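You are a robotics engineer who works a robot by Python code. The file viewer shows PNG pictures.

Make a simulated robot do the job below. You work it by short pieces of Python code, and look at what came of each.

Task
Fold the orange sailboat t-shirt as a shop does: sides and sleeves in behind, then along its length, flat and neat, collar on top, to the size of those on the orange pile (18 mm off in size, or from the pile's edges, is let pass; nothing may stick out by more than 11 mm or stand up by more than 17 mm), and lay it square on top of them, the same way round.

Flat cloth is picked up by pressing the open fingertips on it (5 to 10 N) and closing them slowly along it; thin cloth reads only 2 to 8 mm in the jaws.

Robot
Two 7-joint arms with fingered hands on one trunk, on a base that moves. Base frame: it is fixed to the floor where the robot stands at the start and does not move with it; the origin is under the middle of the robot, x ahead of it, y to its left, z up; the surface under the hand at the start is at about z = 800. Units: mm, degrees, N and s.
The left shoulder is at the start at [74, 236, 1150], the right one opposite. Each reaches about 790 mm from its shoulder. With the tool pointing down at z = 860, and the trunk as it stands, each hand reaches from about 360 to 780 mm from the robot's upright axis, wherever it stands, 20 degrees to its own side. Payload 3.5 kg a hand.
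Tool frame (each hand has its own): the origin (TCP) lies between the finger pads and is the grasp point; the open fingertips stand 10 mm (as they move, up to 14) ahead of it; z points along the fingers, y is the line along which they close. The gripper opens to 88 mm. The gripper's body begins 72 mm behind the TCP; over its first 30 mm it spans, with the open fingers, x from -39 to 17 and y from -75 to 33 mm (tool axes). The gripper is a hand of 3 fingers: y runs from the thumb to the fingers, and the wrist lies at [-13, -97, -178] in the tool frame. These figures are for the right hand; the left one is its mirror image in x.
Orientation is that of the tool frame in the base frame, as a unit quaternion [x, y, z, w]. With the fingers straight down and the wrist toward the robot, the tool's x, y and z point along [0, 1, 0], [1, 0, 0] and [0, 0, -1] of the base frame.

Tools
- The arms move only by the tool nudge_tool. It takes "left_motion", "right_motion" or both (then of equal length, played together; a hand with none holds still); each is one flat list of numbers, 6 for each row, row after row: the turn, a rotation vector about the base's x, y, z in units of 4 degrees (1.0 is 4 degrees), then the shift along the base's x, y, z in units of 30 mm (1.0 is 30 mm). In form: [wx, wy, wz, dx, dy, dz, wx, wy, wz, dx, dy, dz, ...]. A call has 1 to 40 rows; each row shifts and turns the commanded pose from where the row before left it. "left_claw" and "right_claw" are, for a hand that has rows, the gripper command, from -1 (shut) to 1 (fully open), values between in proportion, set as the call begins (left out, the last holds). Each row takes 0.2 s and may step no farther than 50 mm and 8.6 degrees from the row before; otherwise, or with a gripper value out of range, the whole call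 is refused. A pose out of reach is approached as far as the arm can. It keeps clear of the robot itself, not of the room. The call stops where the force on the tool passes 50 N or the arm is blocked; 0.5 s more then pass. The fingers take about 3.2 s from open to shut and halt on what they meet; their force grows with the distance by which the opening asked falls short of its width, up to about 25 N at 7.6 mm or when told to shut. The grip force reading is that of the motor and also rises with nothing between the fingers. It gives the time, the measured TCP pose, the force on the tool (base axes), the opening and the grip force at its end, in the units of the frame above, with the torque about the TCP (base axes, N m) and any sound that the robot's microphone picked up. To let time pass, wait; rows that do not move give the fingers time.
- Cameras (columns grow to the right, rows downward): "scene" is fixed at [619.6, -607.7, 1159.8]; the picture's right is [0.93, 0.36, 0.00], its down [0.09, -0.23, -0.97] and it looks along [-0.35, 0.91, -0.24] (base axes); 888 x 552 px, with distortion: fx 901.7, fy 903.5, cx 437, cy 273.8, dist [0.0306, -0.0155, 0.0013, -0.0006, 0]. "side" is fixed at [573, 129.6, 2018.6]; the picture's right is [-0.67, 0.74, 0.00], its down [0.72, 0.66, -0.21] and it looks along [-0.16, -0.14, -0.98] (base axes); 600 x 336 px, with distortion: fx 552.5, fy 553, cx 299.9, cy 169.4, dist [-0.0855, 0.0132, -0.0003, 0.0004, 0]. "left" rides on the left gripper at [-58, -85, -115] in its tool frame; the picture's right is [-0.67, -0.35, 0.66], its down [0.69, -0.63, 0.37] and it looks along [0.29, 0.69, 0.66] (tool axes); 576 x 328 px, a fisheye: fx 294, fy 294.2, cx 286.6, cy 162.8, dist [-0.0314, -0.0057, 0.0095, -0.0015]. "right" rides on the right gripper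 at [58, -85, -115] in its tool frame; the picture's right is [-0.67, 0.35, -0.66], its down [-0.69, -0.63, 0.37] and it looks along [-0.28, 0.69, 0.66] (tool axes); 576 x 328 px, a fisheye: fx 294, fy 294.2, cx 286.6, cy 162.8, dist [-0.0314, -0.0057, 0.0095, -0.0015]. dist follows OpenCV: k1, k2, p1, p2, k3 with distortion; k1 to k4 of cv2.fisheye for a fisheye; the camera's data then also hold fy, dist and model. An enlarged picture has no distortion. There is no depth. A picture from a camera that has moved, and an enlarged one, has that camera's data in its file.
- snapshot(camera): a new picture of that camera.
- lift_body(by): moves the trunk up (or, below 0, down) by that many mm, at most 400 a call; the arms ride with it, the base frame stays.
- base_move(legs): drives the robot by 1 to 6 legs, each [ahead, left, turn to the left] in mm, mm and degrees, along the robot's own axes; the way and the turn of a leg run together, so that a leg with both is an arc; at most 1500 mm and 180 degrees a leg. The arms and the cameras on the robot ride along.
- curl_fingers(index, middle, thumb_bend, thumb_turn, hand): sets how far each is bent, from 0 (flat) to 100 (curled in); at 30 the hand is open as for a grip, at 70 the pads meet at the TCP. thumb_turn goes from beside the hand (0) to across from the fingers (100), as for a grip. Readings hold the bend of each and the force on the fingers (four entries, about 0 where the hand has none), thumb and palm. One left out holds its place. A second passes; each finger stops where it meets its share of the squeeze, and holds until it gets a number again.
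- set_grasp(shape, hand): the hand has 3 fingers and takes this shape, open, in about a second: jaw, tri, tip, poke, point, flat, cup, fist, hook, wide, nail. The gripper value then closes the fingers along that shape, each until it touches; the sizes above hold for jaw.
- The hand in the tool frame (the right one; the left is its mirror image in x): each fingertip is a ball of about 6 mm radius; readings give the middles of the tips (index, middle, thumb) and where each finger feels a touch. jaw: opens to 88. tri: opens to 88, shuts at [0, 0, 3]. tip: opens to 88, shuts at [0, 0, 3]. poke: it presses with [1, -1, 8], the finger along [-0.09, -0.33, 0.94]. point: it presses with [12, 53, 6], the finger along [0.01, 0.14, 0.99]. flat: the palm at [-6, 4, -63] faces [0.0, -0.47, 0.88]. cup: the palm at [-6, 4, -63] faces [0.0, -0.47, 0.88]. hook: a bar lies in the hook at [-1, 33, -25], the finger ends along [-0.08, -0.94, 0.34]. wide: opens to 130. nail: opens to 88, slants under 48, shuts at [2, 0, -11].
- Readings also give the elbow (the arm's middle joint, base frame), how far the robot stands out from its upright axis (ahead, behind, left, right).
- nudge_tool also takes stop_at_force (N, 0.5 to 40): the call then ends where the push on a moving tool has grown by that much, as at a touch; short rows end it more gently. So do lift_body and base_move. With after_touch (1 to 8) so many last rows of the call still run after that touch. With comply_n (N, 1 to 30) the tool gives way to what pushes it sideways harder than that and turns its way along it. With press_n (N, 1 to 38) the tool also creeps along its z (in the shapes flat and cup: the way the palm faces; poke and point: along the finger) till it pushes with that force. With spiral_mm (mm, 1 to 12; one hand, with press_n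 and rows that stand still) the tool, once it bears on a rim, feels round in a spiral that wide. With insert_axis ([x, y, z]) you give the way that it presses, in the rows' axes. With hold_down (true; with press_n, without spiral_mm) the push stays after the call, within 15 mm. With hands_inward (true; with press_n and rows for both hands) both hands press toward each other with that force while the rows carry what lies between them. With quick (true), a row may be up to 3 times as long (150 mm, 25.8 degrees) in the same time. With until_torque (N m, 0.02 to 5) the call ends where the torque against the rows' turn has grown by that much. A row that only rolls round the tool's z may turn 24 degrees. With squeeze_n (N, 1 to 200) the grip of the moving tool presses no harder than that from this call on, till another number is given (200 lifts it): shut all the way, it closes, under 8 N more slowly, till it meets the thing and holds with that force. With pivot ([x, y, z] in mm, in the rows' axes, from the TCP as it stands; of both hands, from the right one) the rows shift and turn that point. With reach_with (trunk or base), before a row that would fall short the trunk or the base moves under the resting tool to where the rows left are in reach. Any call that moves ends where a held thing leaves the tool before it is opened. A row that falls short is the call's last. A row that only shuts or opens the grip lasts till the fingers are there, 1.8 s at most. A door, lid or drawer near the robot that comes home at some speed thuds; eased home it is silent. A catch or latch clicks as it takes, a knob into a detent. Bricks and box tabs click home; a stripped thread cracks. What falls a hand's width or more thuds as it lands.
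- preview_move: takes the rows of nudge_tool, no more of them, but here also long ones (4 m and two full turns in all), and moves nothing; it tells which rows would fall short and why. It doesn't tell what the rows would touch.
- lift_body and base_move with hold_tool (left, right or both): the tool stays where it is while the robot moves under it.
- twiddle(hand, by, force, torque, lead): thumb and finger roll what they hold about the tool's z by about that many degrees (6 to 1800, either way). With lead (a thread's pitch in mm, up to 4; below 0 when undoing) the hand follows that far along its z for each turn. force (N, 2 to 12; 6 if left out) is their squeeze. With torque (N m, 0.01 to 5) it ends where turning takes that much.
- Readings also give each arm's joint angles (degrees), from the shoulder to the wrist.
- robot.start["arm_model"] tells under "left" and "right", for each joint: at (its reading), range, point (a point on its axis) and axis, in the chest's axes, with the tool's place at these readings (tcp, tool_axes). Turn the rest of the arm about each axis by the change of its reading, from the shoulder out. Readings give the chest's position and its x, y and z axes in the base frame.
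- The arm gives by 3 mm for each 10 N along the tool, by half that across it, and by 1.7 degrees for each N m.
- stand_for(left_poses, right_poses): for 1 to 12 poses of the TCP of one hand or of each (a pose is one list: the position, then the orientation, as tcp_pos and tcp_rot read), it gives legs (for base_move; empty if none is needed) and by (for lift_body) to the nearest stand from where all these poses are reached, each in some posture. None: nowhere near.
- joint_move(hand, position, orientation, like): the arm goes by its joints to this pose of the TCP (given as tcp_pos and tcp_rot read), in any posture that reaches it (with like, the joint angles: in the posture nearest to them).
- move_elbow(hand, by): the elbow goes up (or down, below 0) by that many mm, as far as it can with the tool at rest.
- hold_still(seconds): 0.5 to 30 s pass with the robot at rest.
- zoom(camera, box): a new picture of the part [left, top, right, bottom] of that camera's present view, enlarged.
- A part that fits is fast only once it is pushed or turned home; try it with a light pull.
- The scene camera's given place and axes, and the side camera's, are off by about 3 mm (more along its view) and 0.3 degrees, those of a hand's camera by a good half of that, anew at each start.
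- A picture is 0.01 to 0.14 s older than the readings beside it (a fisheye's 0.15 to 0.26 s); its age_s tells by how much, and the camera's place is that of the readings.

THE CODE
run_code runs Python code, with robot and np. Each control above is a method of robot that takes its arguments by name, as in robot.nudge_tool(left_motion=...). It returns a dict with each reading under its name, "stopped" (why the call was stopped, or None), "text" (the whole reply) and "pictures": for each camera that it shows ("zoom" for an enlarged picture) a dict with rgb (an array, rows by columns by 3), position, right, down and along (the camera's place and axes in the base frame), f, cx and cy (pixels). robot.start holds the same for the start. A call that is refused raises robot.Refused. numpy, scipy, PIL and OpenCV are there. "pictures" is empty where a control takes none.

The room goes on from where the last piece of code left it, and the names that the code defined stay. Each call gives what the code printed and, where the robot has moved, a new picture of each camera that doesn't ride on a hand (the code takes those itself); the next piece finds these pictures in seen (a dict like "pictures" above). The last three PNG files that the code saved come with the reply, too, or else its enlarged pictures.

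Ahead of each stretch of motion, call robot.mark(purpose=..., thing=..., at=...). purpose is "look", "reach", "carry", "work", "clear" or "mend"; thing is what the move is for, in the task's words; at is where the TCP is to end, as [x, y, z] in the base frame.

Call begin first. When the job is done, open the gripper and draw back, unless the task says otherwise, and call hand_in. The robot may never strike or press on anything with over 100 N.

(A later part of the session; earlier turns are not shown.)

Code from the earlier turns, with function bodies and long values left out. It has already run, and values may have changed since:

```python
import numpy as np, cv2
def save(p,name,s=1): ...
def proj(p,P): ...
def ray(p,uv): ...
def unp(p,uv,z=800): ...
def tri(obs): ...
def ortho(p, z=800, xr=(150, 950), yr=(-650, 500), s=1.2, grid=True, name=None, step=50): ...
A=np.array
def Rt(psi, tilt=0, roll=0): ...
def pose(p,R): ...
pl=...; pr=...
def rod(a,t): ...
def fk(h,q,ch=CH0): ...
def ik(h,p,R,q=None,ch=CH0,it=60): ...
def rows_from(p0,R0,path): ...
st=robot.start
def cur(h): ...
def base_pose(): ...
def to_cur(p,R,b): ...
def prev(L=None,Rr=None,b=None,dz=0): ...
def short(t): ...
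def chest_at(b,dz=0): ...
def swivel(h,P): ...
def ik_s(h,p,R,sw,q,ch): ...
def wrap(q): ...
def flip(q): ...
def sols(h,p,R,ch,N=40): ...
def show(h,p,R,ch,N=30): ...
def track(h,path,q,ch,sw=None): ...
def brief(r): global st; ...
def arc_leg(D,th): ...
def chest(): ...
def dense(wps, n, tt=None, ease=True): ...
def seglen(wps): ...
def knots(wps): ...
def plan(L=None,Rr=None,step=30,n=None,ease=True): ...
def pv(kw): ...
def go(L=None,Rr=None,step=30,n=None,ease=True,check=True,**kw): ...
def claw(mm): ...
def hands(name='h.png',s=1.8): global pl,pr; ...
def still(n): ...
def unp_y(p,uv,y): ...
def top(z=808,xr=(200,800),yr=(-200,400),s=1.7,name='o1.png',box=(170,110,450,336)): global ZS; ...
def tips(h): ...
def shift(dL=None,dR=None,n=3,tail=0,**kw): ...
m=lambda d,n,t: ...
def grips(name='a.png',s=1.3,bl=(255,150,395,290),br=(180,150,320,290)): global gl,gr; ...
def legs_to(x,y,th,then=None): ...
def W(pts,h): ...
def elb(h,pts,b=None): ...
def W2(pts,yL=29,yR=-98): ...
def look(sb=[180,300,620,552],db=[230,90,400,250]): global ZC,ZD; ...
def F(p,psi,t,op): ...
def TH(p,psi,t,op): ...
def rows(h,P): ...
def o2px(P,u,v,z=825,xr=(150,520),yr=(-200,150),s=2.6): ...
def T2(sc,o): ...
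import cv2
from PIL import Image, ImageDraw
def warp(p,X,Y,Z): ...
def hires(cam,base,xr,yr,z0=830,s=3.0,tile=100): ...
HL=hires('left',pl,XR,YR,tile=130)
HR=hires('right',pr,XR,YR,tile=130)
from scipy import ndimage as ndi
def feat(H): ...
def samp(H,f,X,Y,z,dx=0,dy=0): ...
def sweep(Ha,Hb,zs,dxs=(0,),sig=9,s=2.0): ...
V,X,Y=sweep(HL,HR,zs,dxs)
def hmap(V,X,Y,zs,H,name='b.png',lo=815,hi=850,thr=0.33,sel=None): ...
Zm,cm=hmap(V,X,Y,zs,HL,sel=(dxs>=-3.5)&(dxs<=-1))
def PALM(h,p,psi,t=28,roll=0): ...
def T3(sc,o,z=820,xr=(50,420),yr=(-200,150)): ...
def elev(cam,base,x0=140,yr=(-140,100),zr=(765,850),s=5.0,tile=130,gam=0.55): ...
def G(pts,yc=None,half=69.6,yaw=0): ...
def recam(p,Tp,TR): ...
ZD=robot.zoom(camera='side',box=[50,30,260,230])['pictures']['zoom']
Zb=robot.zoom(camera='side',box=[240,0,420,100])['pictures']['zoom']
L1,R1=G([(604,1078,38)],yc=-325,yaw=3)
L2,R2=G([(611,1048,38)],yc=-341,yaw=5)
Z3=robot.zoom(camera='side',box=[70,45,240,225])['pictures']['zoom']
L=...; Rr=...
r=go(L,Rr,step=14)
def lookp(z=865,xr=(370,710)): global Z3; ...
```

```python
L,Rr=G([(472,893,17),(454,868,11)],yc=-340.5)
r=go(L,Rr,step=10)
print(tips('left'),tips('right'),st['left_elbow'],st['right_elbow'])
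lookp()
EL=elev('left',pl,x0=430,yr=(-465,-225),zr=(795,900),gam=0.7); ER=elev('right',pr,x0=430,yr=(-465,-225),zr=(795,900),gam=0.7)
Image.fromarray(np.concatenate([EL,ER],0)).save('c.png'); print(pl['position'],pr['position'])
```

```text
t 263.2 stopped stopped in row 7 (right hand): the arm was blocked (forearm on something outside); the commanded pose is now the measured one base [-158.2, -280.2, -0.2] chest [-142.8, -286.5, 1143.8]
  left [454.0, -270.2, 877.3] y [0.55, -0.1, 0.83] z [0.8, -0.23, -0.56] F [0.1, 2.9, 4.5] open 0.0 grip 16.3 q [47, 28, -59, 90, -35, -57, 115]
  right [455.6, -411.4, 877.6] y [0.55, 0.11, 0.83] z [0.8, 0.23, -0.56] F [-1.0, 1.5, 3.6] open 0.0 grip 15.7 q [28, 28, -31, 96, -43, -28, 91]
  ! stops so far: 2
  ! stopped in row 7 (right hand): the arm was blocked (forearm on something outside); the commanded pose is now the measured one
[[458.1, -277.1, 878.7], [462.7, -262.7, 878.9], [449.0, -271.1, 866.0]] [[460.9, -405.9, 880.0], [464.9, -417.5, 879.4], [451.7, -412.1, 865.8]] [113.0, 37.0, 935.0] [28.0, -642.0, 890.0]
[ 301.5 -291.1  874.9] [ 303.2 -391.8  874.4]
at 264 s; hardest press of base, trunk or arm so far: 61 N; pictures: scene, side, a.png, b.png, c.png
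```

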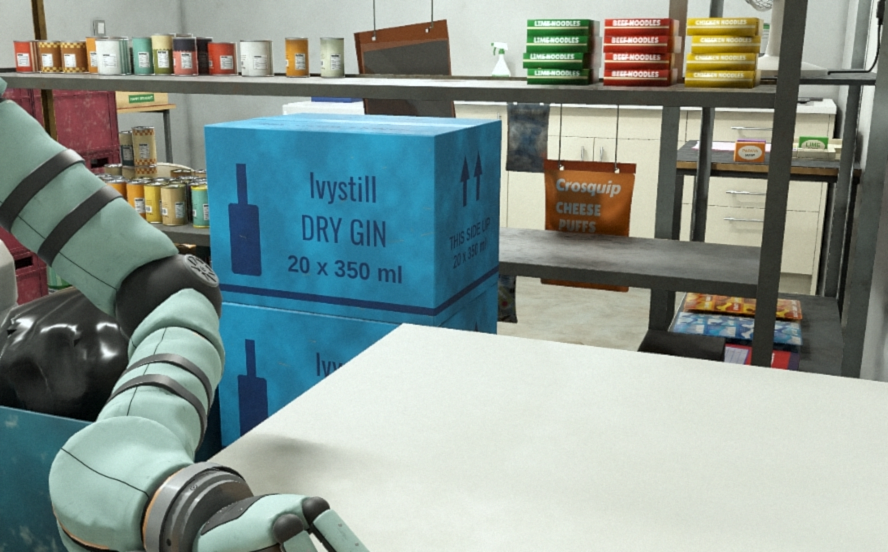

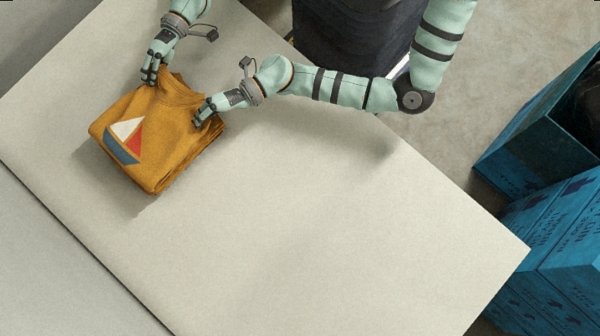

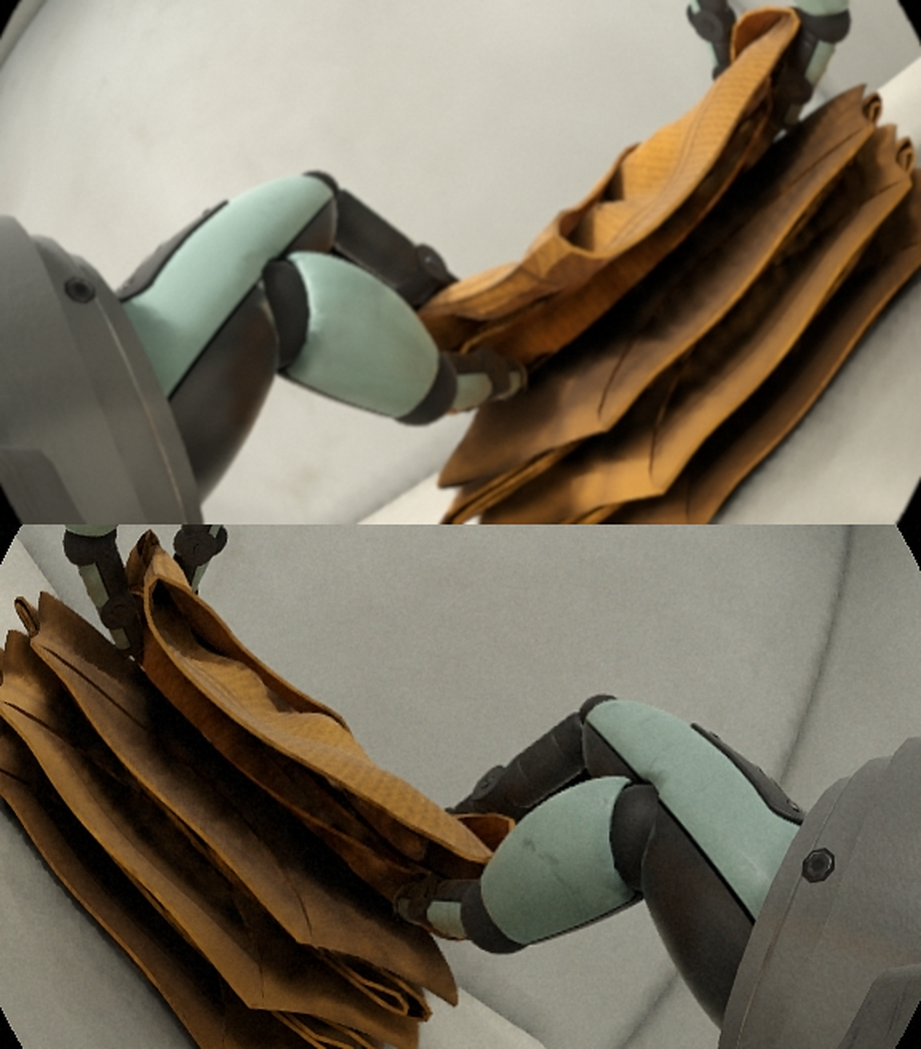

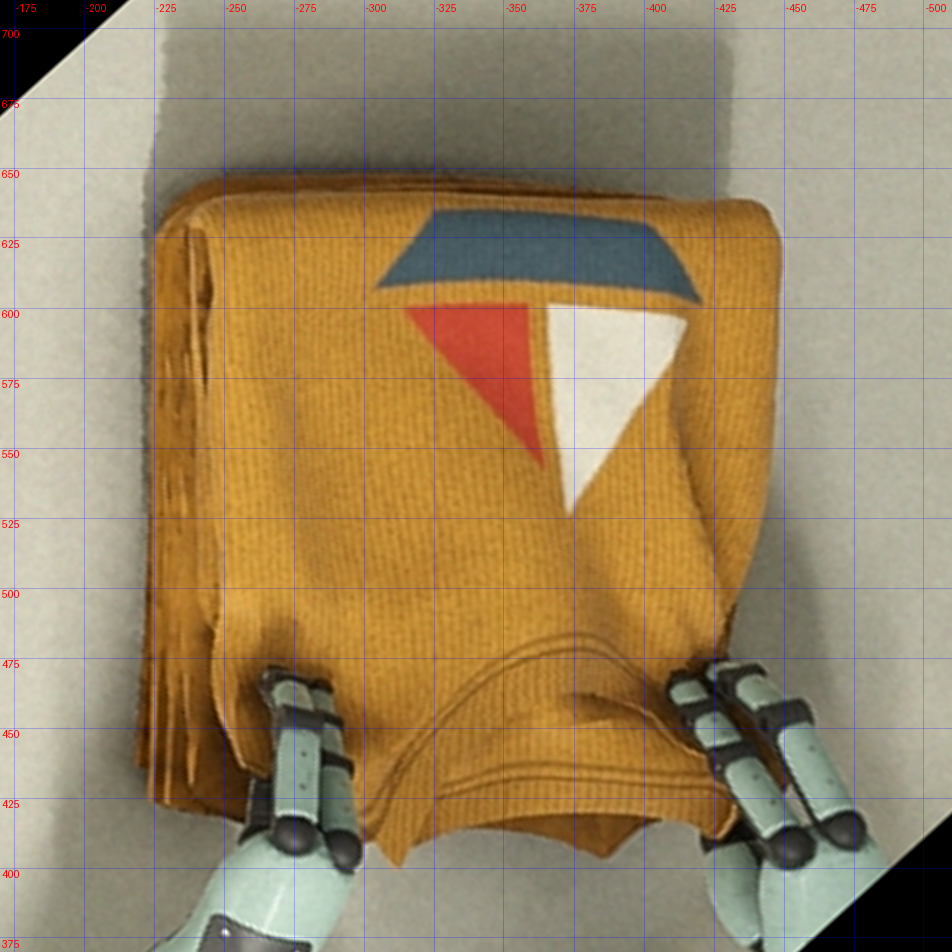

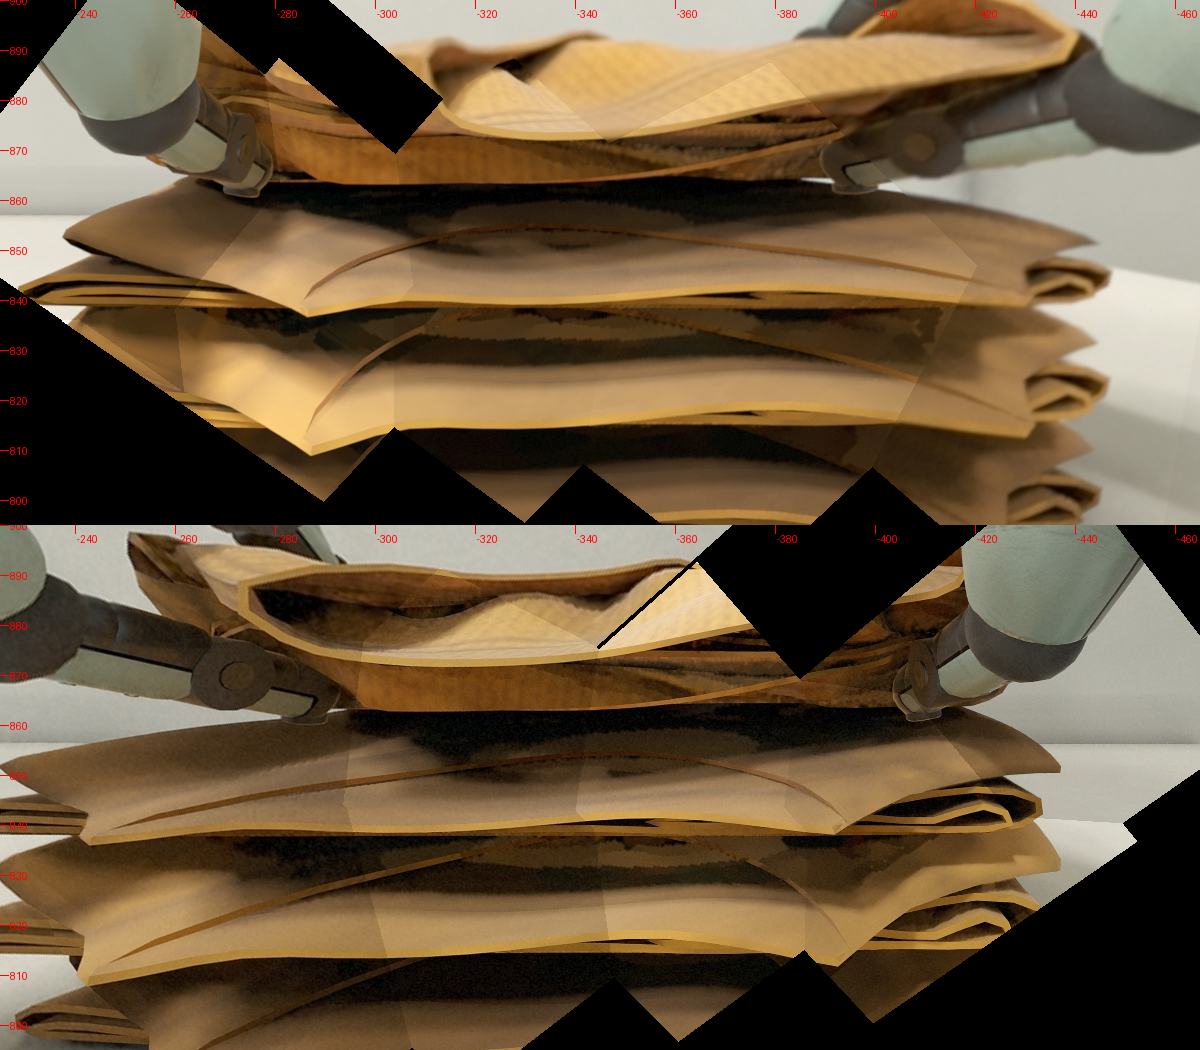

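```python
print([l for l in r['text'].split('\n') if 'sound' in l or 'heard' in l or 'stop' in l])
q=A(st['right_joint angles'],float); p,R=cur('right')
print(ik('right',p,R,q=q,ch=chest_at(st['robot x, y, heading']))[2])
robot.mark(purpose="mend", thing="right elbow: raise it clear of what the forearm touched", at=[float(v) for v in p])
r=robot.move_elbow(hand='right',by=75); brief(r)
print(st['left_elbow'],st['right_elbow'])
lookp()
```

```text
['stops so far: 2', 'stopped in row 7 (right hand): the arm was blocked (forearm on something outside); the commanded pose is now the measured one']
[[-102.8 -449.3 1138.7]
 [ -93.7 -516.  1139.4]
 [ -64.6 -557.6 1064.6]
 [  27.2 -638.3  890.5]
 [ 111.1 -594.   876.2]
 [ 264.  -475.8  896.2]
 [ 317.2 -461.9  899.1]]
t 264.7 stopped None base [-158.0, -280.4, -0.2] chest [-142.4, -286.8, 1144.1]
  left [454.3, -270.5, 877.3] y [0.55, -0.1, 0.83] z [0.8, -0.23, -0.56] F [0.9, 2.2, 6.0] open 0.0 grip 16.4 q [47, 28, -59, 90, -35, -57, 115]
  right [456.2, -411.8, 878.5] y [0.55, 0.11, 0.83] z [0.8, 0.23, -0.55] F [-0.9, 0.7, 4.7] open 0.0 grip 15.6 q [42, 43, -56, 97, -40, -49, 122]
  ! stops so far: 2
[113.0, 37.0, 935.0] [82.0, -691.0, 959.0]
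at 265 s; hardest press of base, trunk or arm so far: 61 N; pictures: scene, side, a.png, b.png
```

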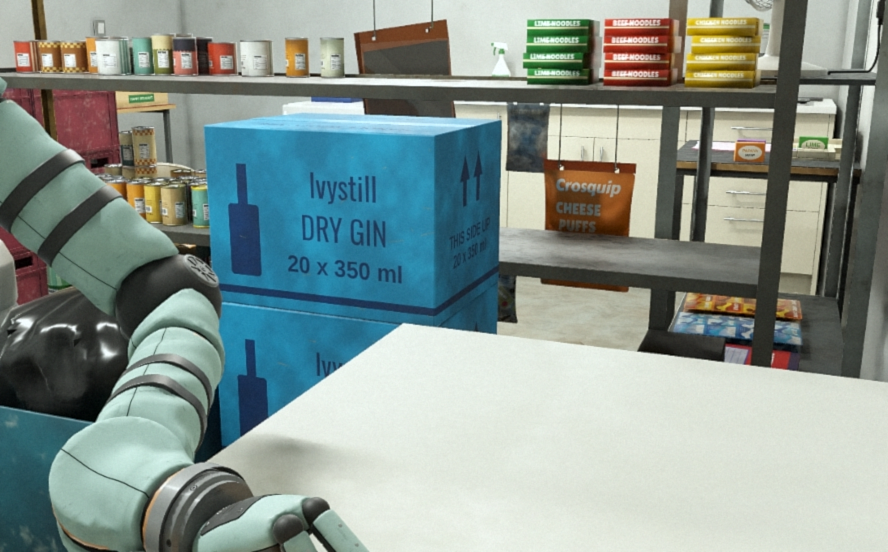

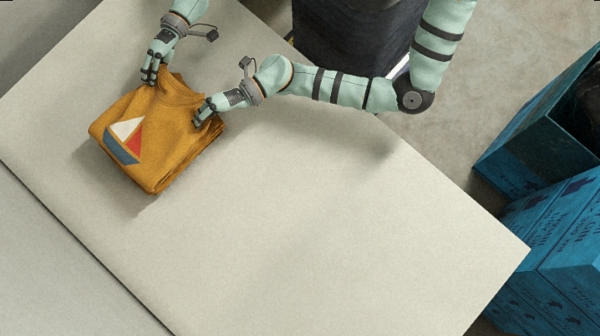

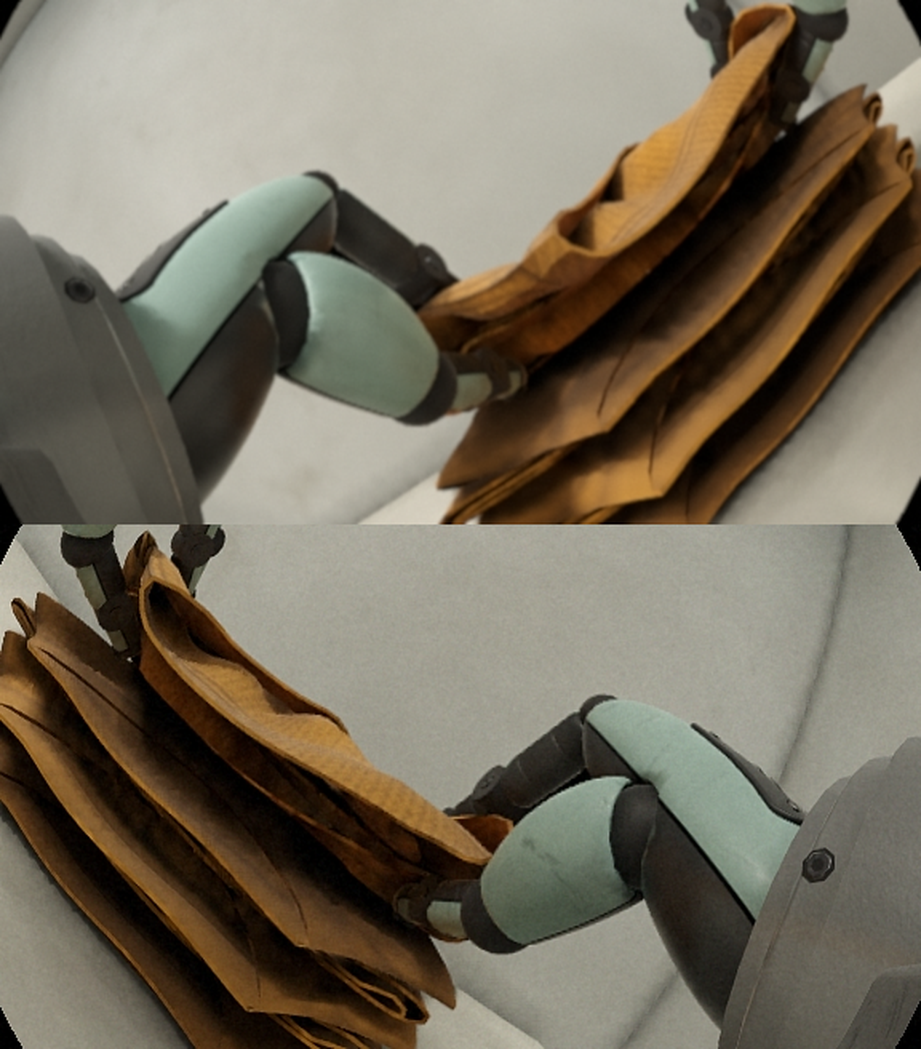

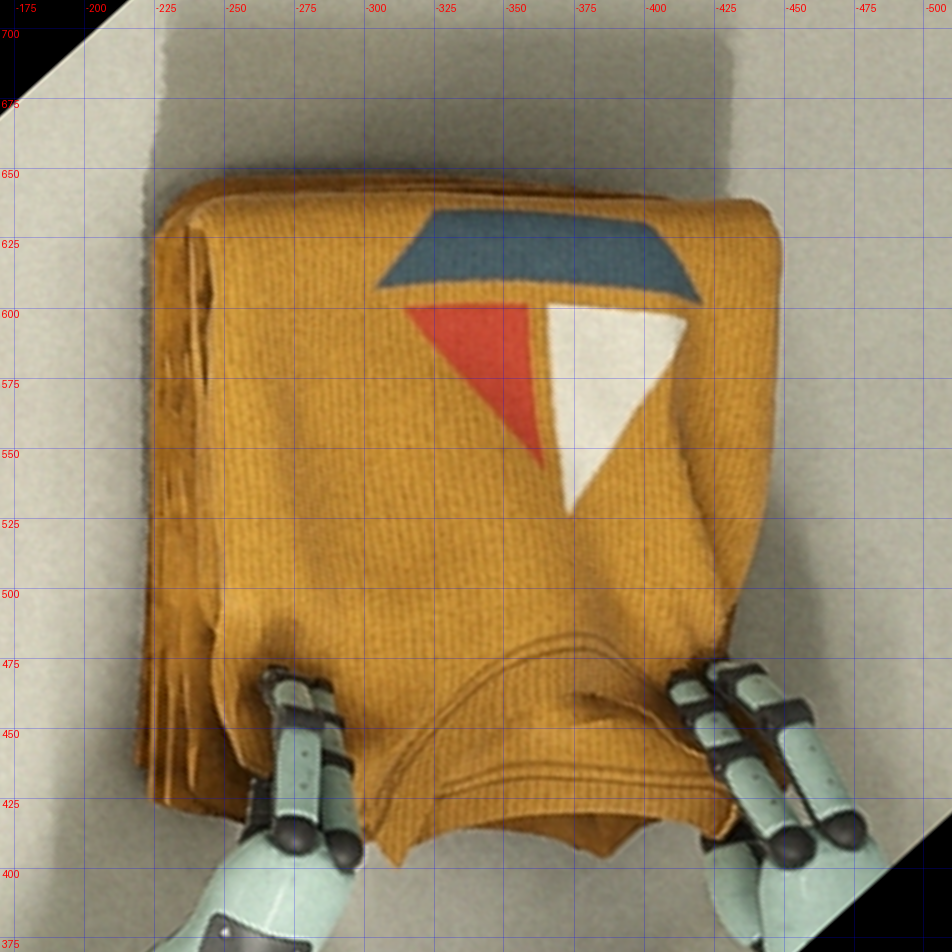

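```python
robot.mark(purpose="clear", thing="folded orange sailboat t-shirt: let go and slide the thumbs out", at=[440,-342,886])
r=robot.nudge_tool(left_motion=m([3,2,9],3,2),right_motion=m([2,2,8],3,2),left_claw=claw(32),right_claw=claw(32),squeeze_n=200); brief(r)
print(tips('left'),tips('right'))
pL,RL=cur('left'); pR,RR=cur('right')
r=go([(pL+A([-4,22,0]),RL),(pL+A([-14,46,0]),RL)],[(pR+A([-4,-22,0]),RR),(pR+A([-14,-46,0]),RR)],n=8)
print(tips('left'),tips('right'),st['right_elbow'])
lookp(z=880)
```

```text
t 266.9 stopped None base [-158.0, -280.4, -0.2] chest [-141.5, -287.2, 1144.0]
  left [458.1, -269.3, 884.9] y [0.56, -0.1, 0.82] z [0.79, -0.23, -0.56] F [0.9, 2.3, 2.1] open 34.4 grip 0.2 q [48, 28, -59, 91, -33, -57, 114]
  right [458.1, -409.8, 885.6] y [0.55, 0.11, 0.83] z [0.8, 0.23, -0.56] F [-0.8, 1.4, 2.7] open 33.6 grip 0.0 q [42, 44, -56, 98, -38, -49, 120]
  ! stops so far: 2
[[471.2, -277.0, 901.7], [474.8, -263.6, 900.2], [446.6, -267.7, 865.6]] [[471.5, -402.1, 902.2], [474.6, -415.5, 902.1], [446.7, -412.1, 864.4]]
t 269.1 stopped None base [-158.0, -280.3, -0.2] chest [-141.4, -287.0, 1143.8]
  left [443.7, -222.4, 883.2] y [0.55, -0.1, 0.83] z [0.79, -0.23, -0.56] F [0.0, 3.3, -1.6] open 32.8 grip 0.0 q [44, 36, -58, 98, -34, -56, 115]
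  right [444.1, -455.7, 885.9] y [0.55, 0.11, 0.83] z [0.8, 0.24, -0.56] F [-1.8, 3.4, 0.7] open 30.8 grip 0.0 q [38, 51, -54, 102, -42, -46, 125]
  ! stops so far: 2
[[456.8, -230.1, 900.0], [460.4, -216.7, 898.5], [432.6, -220.5, 861.0]] [[457.5, -448.0, 902.6], [460.6, -461.4, 902.4], [433.9, -457.4, 865.2]] [61.0, -725.0, 974.0]
at 269 s; hardest press of base, trunk or arm so far: 61 N; pictures: scene, side, a.png, b.png
```

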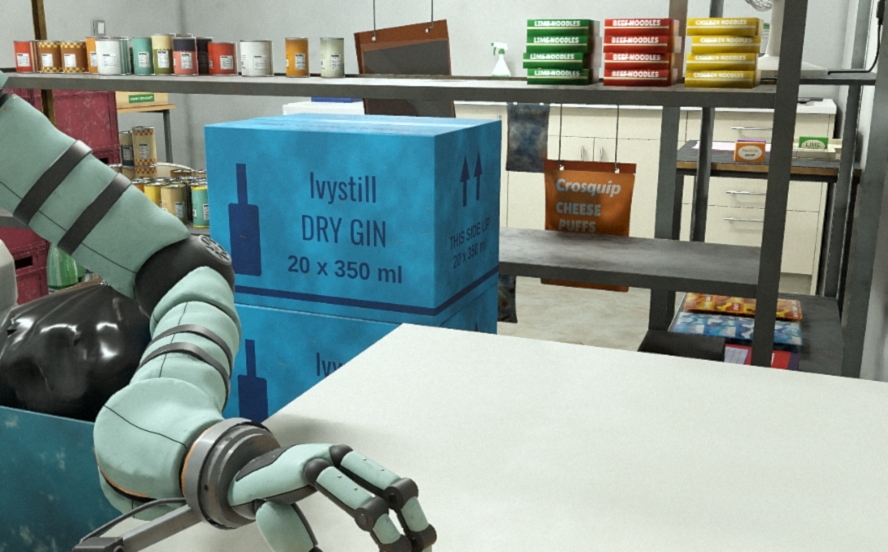

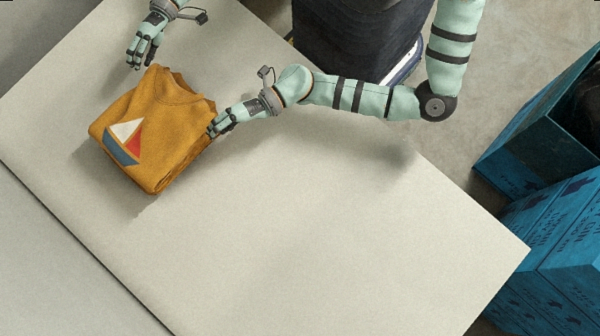

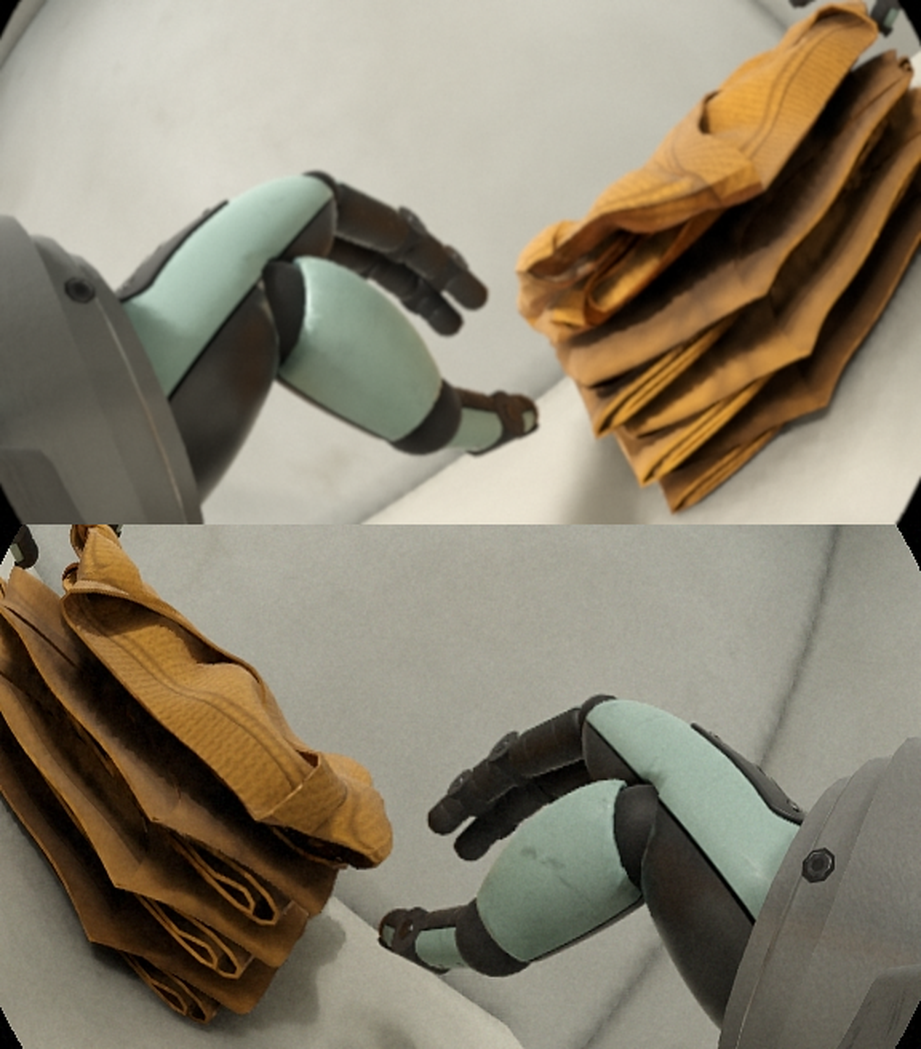

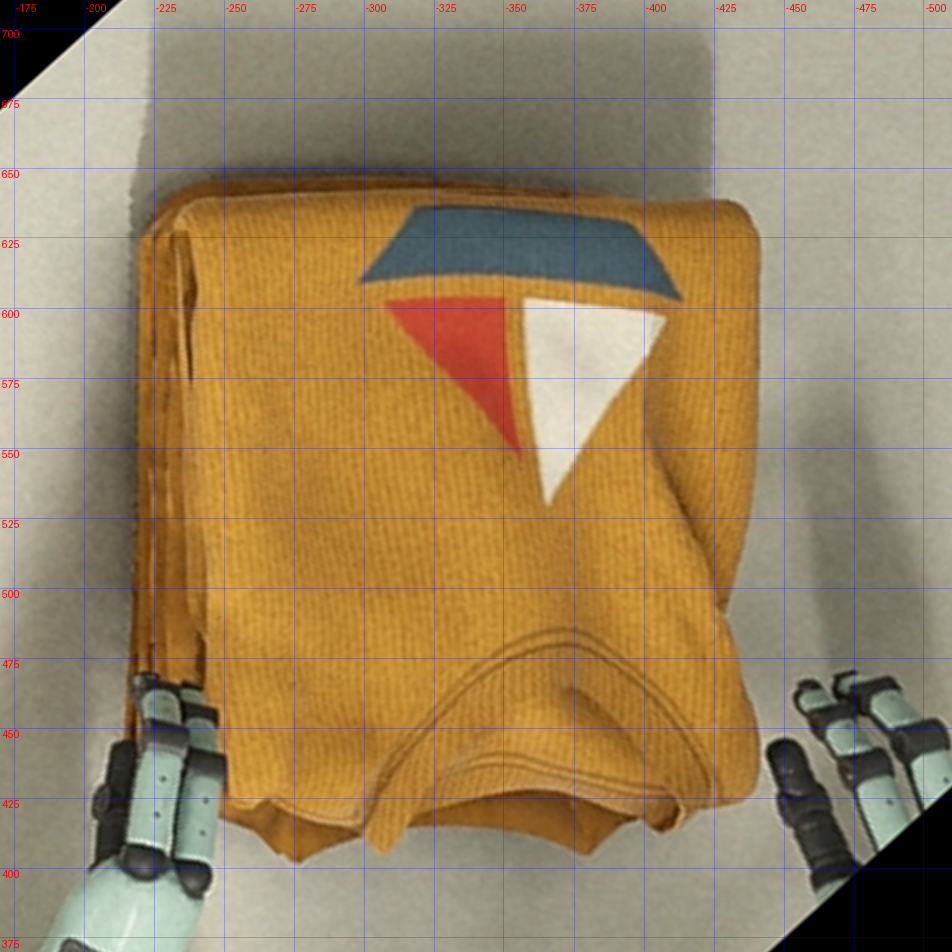

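```python
robot.mark(purpose="reach", thing="folded orange sailboat t-shirt: hands above it, to pat it flat", at=[490,-340,965])
pL,RL=cur('left'); pR,RR=cur('right')
L=[(pL+A([0,2,35]),Rt(-15,48)),(A([470,-232,955]),Rt(-14,26)),(A([488,-245,962]),Rt(-13,8))]
Rr=[(pR+A([0,0,35]),Rt(15,48)),(A([470,-446,955]),Rt(14,26)),(A([488,-435,962]),Rt(13,8))]
ok=True
for h,P in (('left',L),('right',Rr)):
    q=A(st[h+'_joint angles'],float)
    for p,R in P:
        q,e,pts=ik(h,p,R,q=q,ch=chest_at(st['robot x, y, heading'])); print(h,q,round(e,1),pts[3],pts[4])
        if h=='right' and (pts[3][1]<-738 or pts[3][2]<940): ok=False
if ok:
    r=go(L,Rr,n=11); print(st['right_elbow']); lookp(z=882)
```

```text
left [ 49.1  38.3 -56.2 104.9 -10.5 -60.8  98.6] 0.4 [120.4  96.2 967.2] [178.8  21.  955.1]
left [ 65.8  37.6 -53.5  98.8  36.3 -74.2  82.4] 0.0 [ 176.2   70.1 1034.3] [ 237.2   -3.8 1039.3]
left [ 78.   32.1 -54.3  81.2  63.6 -82.4  73.4] 0.0 [ 206.7   24.6 1081.2] [ 276.7  -40.4 1089.5]
right [ 44.9  58.9 -55.  109.4 -16.1 -47.1 108.3] 0.2 [  76.9 -736.9 1019.2] [ 148.3 -678.   993.9]
right [ 70.2  62.6 -66.6 105.2  37.1 -53.1  85.7] 0.0 [ 134.6 -720.2 1110.3] [ 207.8 -660.  1095.3]
right [ 87.3  57.  -77.6  90.   73.  -58.   68.8] 0.0 [ 172.7 -676.6 1162.4] [ 252.2 -624.2 1151.1]
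t 272.1 stopped None base [-158.0, -280.4, -0.2] chest [-139.8, -287.1, 1144.3]
  left [488.5, -245.7, 962.0] y [0.96, -0.23, 0.14] z [0.13, -0.04, -0.99] F [-0.7, 2.9, -0.4] open 32.0 grip 0.1 q [79, 35, -57, 83, 65, -80, 74]
  right [488.6, -434.7, 960.9] y [0.97, 0.22, 0.14] z [0.13, 0.03, -0.99] F [-1.2, 1.0, -0.1] open 30.8 grip 0.1 q [88, 55, -77, 90, 72, -60, 70]
  ! stops so far: 2
[174.0, -681.0, 1162.0]
at 272 s; hardest press of base, trunk or arm so far: 61 N; pictures: scene, side, a.png, b.png
```

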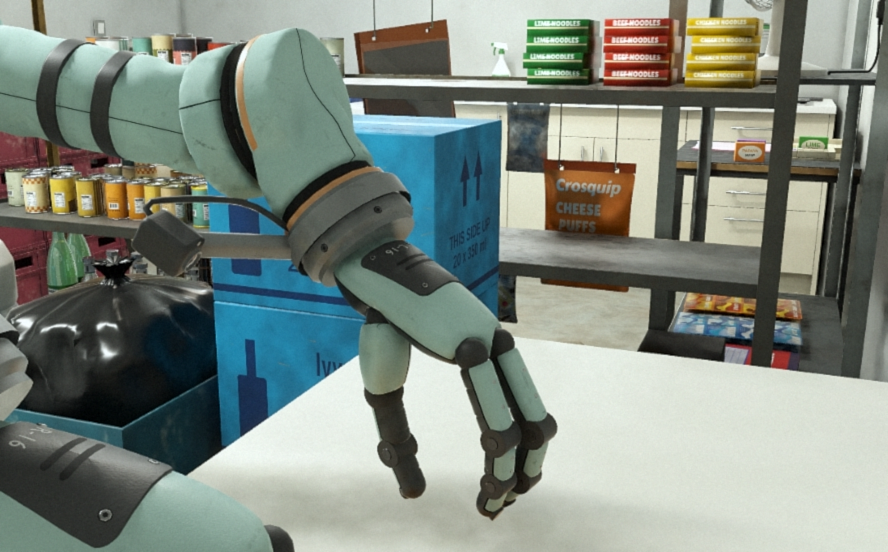

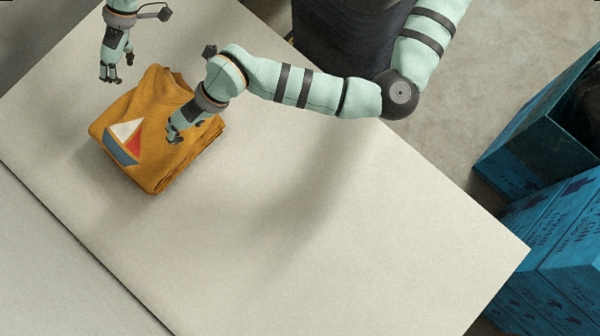

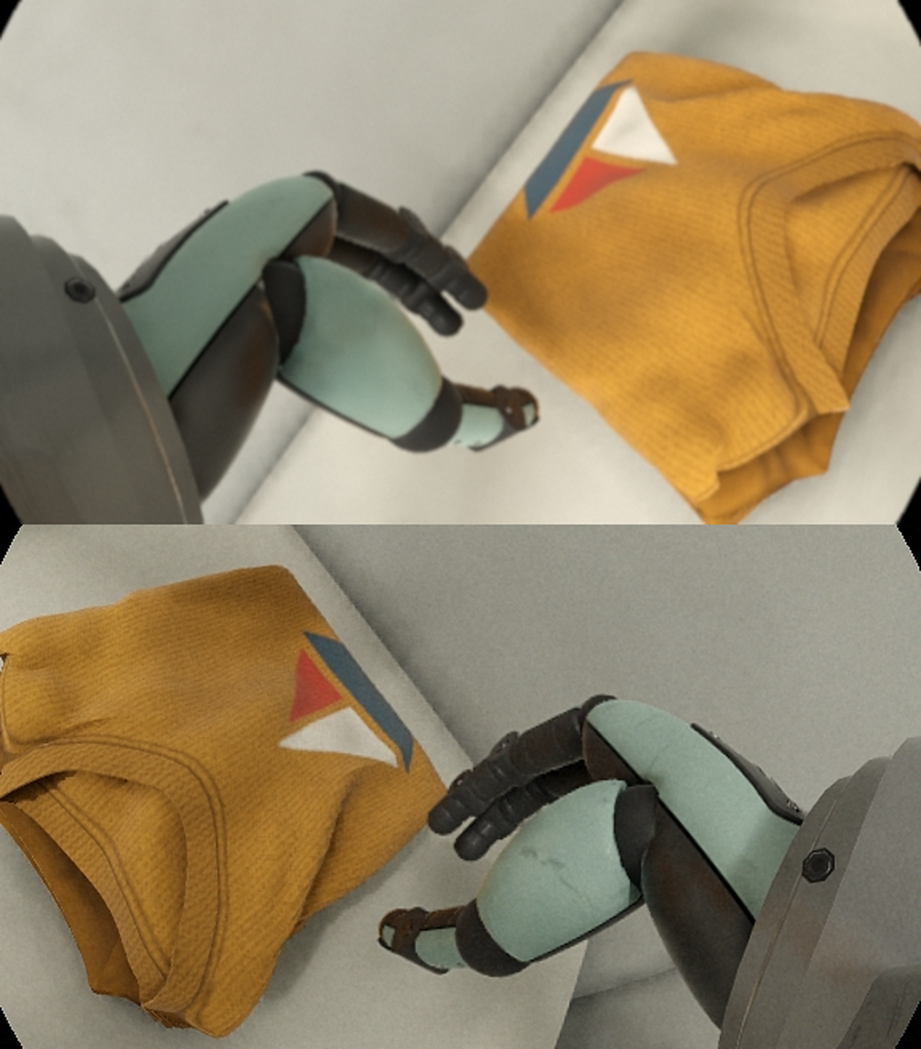

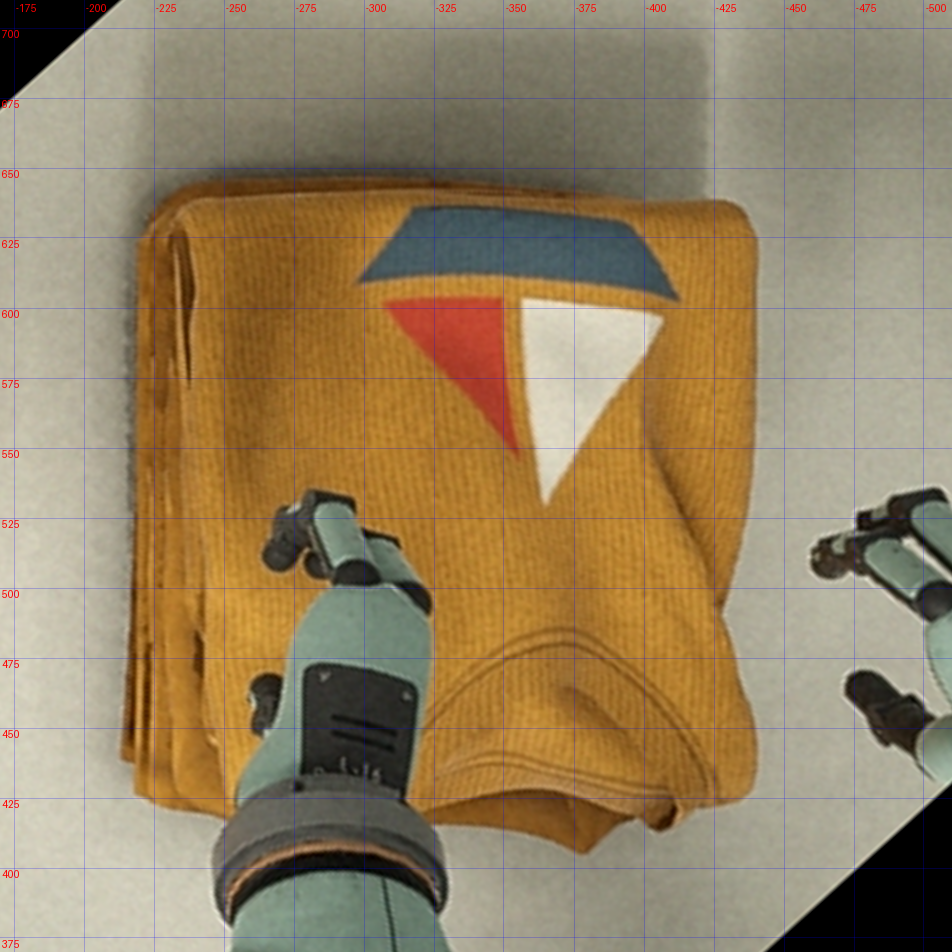

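```python
def feat(H):
    im=H['img'].astype(np.float32); g=np.log(im.mean(-1)+5)
    a=cv2.GaussianBlur(g,(0,0),1.5); b=cv2.GaussianBlur(a,(1,0),sigmaX=0.01,sigmaY=5)
    f=a-b; f-=cv2.GaussianBlur(f,(0,0),5)
    sd=np.sqrt(cv2.GaussianBlur(f*f,(0,0),5))
    gm=np.hypot(*np.gradient(cv2.GaussianBlur(g,(0,0),2.5)))
    bad=ndi.binary_dilation(gm>0.013,iterations=5)|((im[...,0]-im[...,2])<50)
    return (f/(sd+0.002)*(~bad)).astype(np.float32)
XR,YR=(385,665),(-460,-215)
def stereo():
    global HL,HR,Zm,cm,X,Y
    HL=hires('left',pl,XR,YR,z0=888,tile=120); HR=hires('right',pr,XR,YR,z0=888,tile=120)
    Image.fromarray(np.concatenate([HL['img'],HR['img']],1)).save('a.png')
    zs=np.arange(868,918,1.0); dxs=np.arange(-5,3.1,0.5)
    V,X,Y=sweep(HL,HR,zs,dxs,sig=10)
    mk=(X>430)&(X<620)&(Y>-420)&(Y<-260); best=[]
    for xa,xb in ((430,490),(490,555),(555,620)):
        mm=mk&(X>xa)&(X<xb); sc_=[float(V[i].max(0)[mm].mean()) for i in range(len(dxs))]; best.append(dxs[int(np.argmax(sc_))]); print(xa,best[-1],round(max(sc_),2),round(min(sc_),2))
    Zm,cm=hmap(V,X,Y,zs,HL,lo=872,hi=910,thr=0.27,sel=(dxs>=min(best)-0.5)&(dxs<=max(best)+0.5))
    g=(cm>0.33)&(X>425)&(X<635)&(Y>-438)&(Y<-243); print(np.percentile(Zm[g],[5,25,50,75,90,99]))
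stereo()
```

```text
430 -1.5 0.35 0.15
490 -3.0 0.33 0.15
555 -4.0 0.4 0.12
[886. 892. 896. 899. 900. 905.]
at 272 s; hardest press of base, trunk or arm so far: 61 N; pictures: a.png, b.png
```

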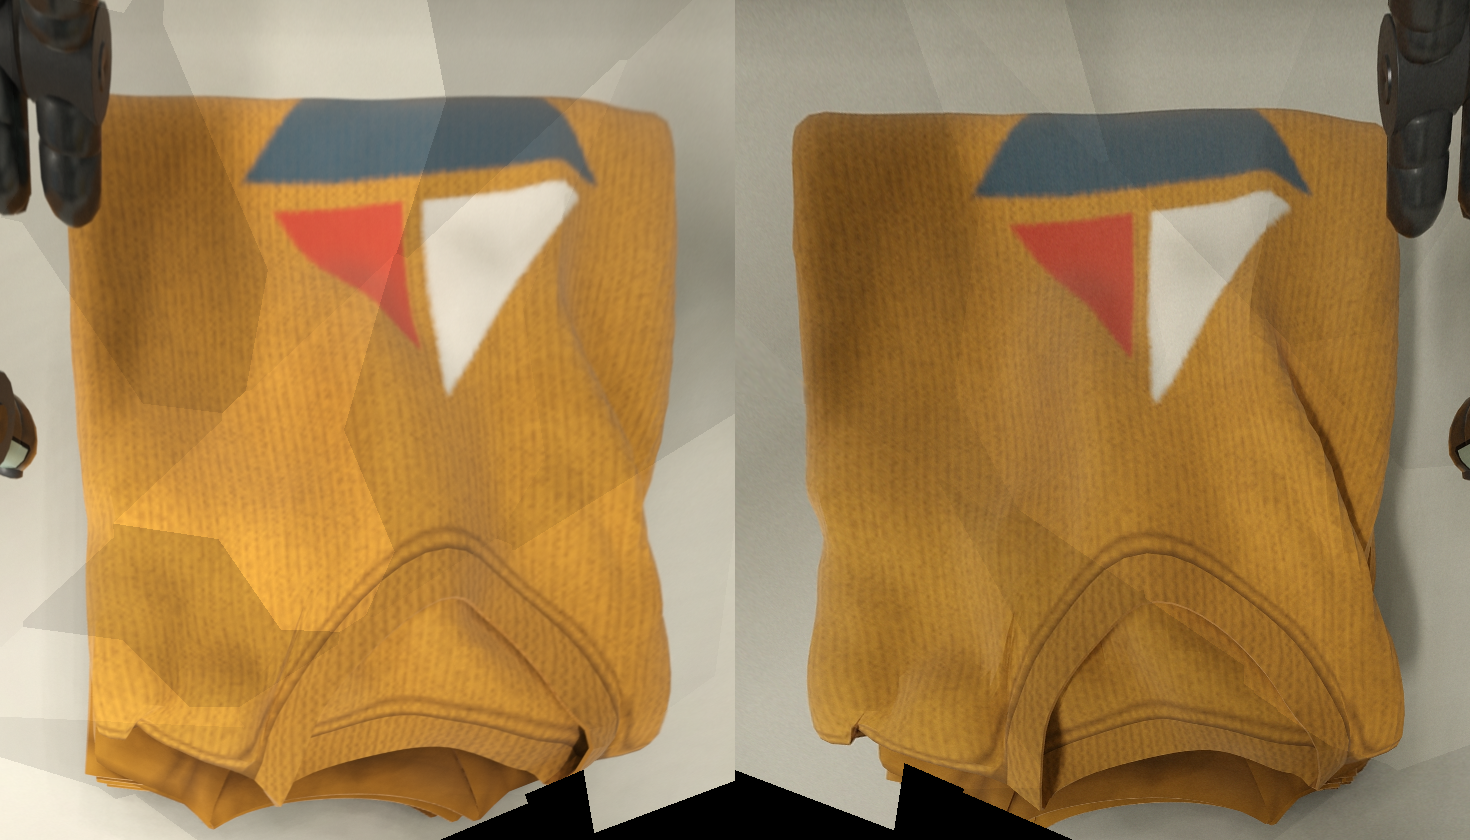

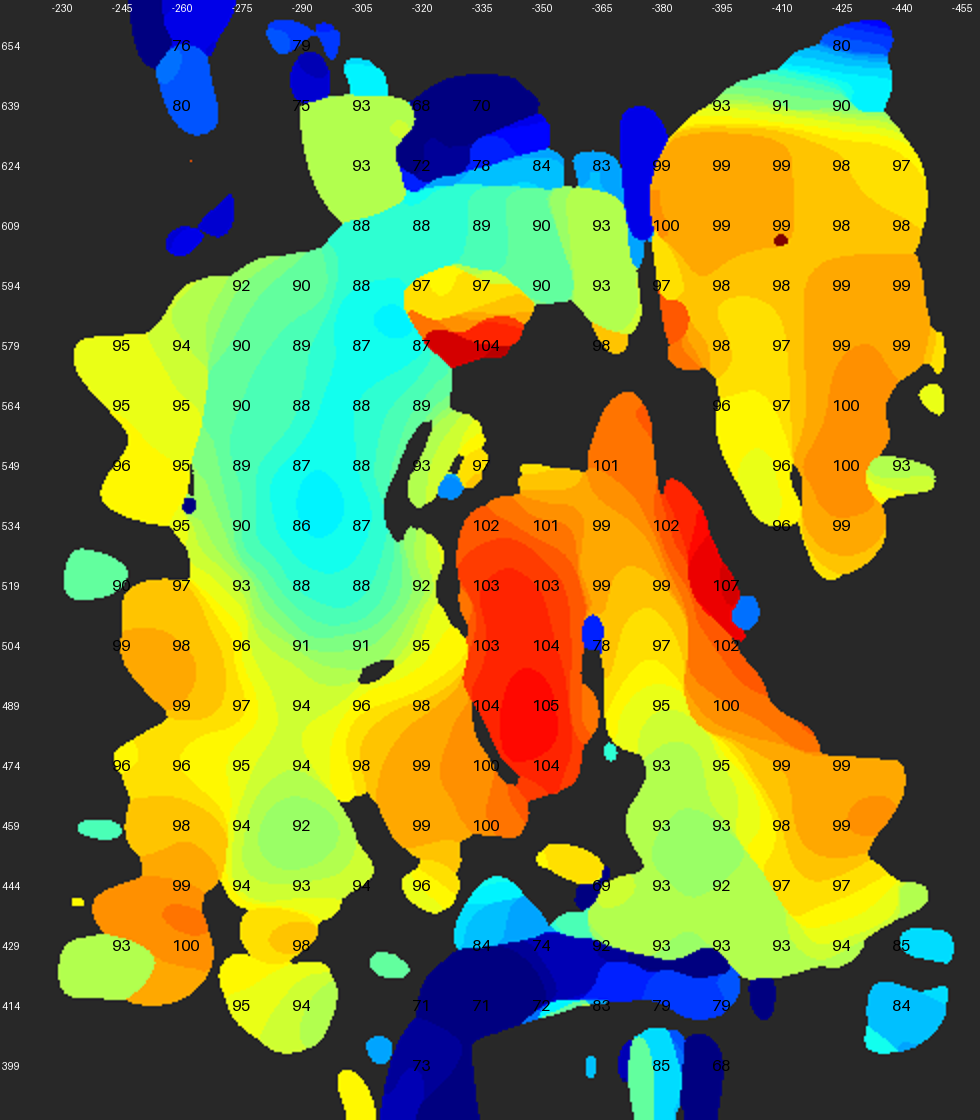

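```python
robot.mark(purpose="work", thing="folded orange sailboat t-shirt: pat it flat on the pile", at=[500,-340,822])
def elbows(L,Rr):
    ok=True
    for h,P in (('left',L),('right',Rr)):
        if P is None: continue
        q=A(st[h+'_joint angles'],float)
        for p,R in P:
            q,e,pts=ik(h,p,R,q=q,ch=chest_at(st['robot x, y, heading']))
            if h=='right':
                print(' elbow',pts[3].round(),pts[4].round())
                if pts[3][1]<-738 or min(pts[3][2],pts[4][2])<925: ok=False
    return ok
L=[PALM('left',(476,-258,985),-7,27)]; Rr=[PALM('right',(476,-418,985),9,27)]
if elbows(L+[PALM('left',(476,-258,875),-7,27)],Rr+[PALM('right',(476,-418,875),9,27)]):
    r=go(L,Rr,n=6)
    robot.set_grasp(shape='flat',hand='left'); r=robot.set_grasp(shape='flat',hand='right'); brief(r)
    r=go([PALM('left',(476,-258,888),-7,27)],[PALM('right',(476,-418,888),9,27)],n=8)
    print(tips('left'),tips('right'),st['right_elbow'])
    lookp(z=888)
```

```text
elbow [ 171. -673. 1105.] [ 240. -611. 1082.]
 elbow [ 163. -650. 1037.] [ 233. -597.  998.]
t 273.6 stopped None base [-158.0, -280.4, -0.2] chest [-139.5, -287.0, 1143.0]
  left [500.5, -266.1, 927.2] y [0.88, -0.11, 0.45] z [0.45, -0.05, -0.89] F [-0.2, 2.6, 0.7] open 32.0 grip 0.1 q [71, 30, -60, 87, 30, -76, 93]
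  right [499.2, -408.6, 928.2] y [0.88, 0.14, 0.46] z [0.45, 0.07, -0.89] F [-2.6, 1.3, 2.0] open 30.8 grip 0.0 q [75, 51, -73, 96, 32, -61, 98]
  ! stops so far: 2
t 275.4 stopped None base [-158.0, -280.4, -0.2] chest [-139.8, -287.1, 1143.1]
  left [500.3, -266.1, 926.7] y [0.89, -0.11, 0.45] z [0.45, -0.05, -0.89] F [0.5, 2.2, -0.2] open 80.4 grip 0.1 q [71, 30, -60, 87, 30, -76, 93]
  right [499.3, -408.9, 928.4] y [0.88, 0.14, 0.45] z [0.45, 0.07, -0.89] F [-2.5, 1.3, 2.1] open 80.4 grip 0.0 q [75, 51, -73, 96, 32, -60, 98]
  ! stops so far: 2
t 277.7 stopped None base [-158.0, -280.4, -0.2] chest [-140.5, -287.1, 1143.7]
  left [499.5, -267.2, 830.0] y [0.89, -0.1, 0.45] z [0.45, -0.06, -0.89] F [1.7, 1.2, 0.8] open 80.4 grip 0.2 q [65, 25, -66, 76, 15, -64, 98]
  right [499.7, -407.9, 830.2] y [0.88, 0.14, 0.46] z [0.45, 0.07, -0.89] F [-1.9, 1.0, 4.7] open 80.4 grip 0.0 q [66, 43, -74, 85, 14, -53, 102]
  ! stops so far: 2
[[561.2, -285.1, 885.4], [572.3, -265.0, 884.3], [519.9, -303.4, 887.9]] [[560.3, -389.0, 885.8], [572.0, -405.5, 884.8], [519.6, -370.4, 886.4]] [162.0, -658.0, 1038.0]
at 279 s; hardest press of base, trunk or arm so far: 61 N; pictures: scene, side, a.png, b.png
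```

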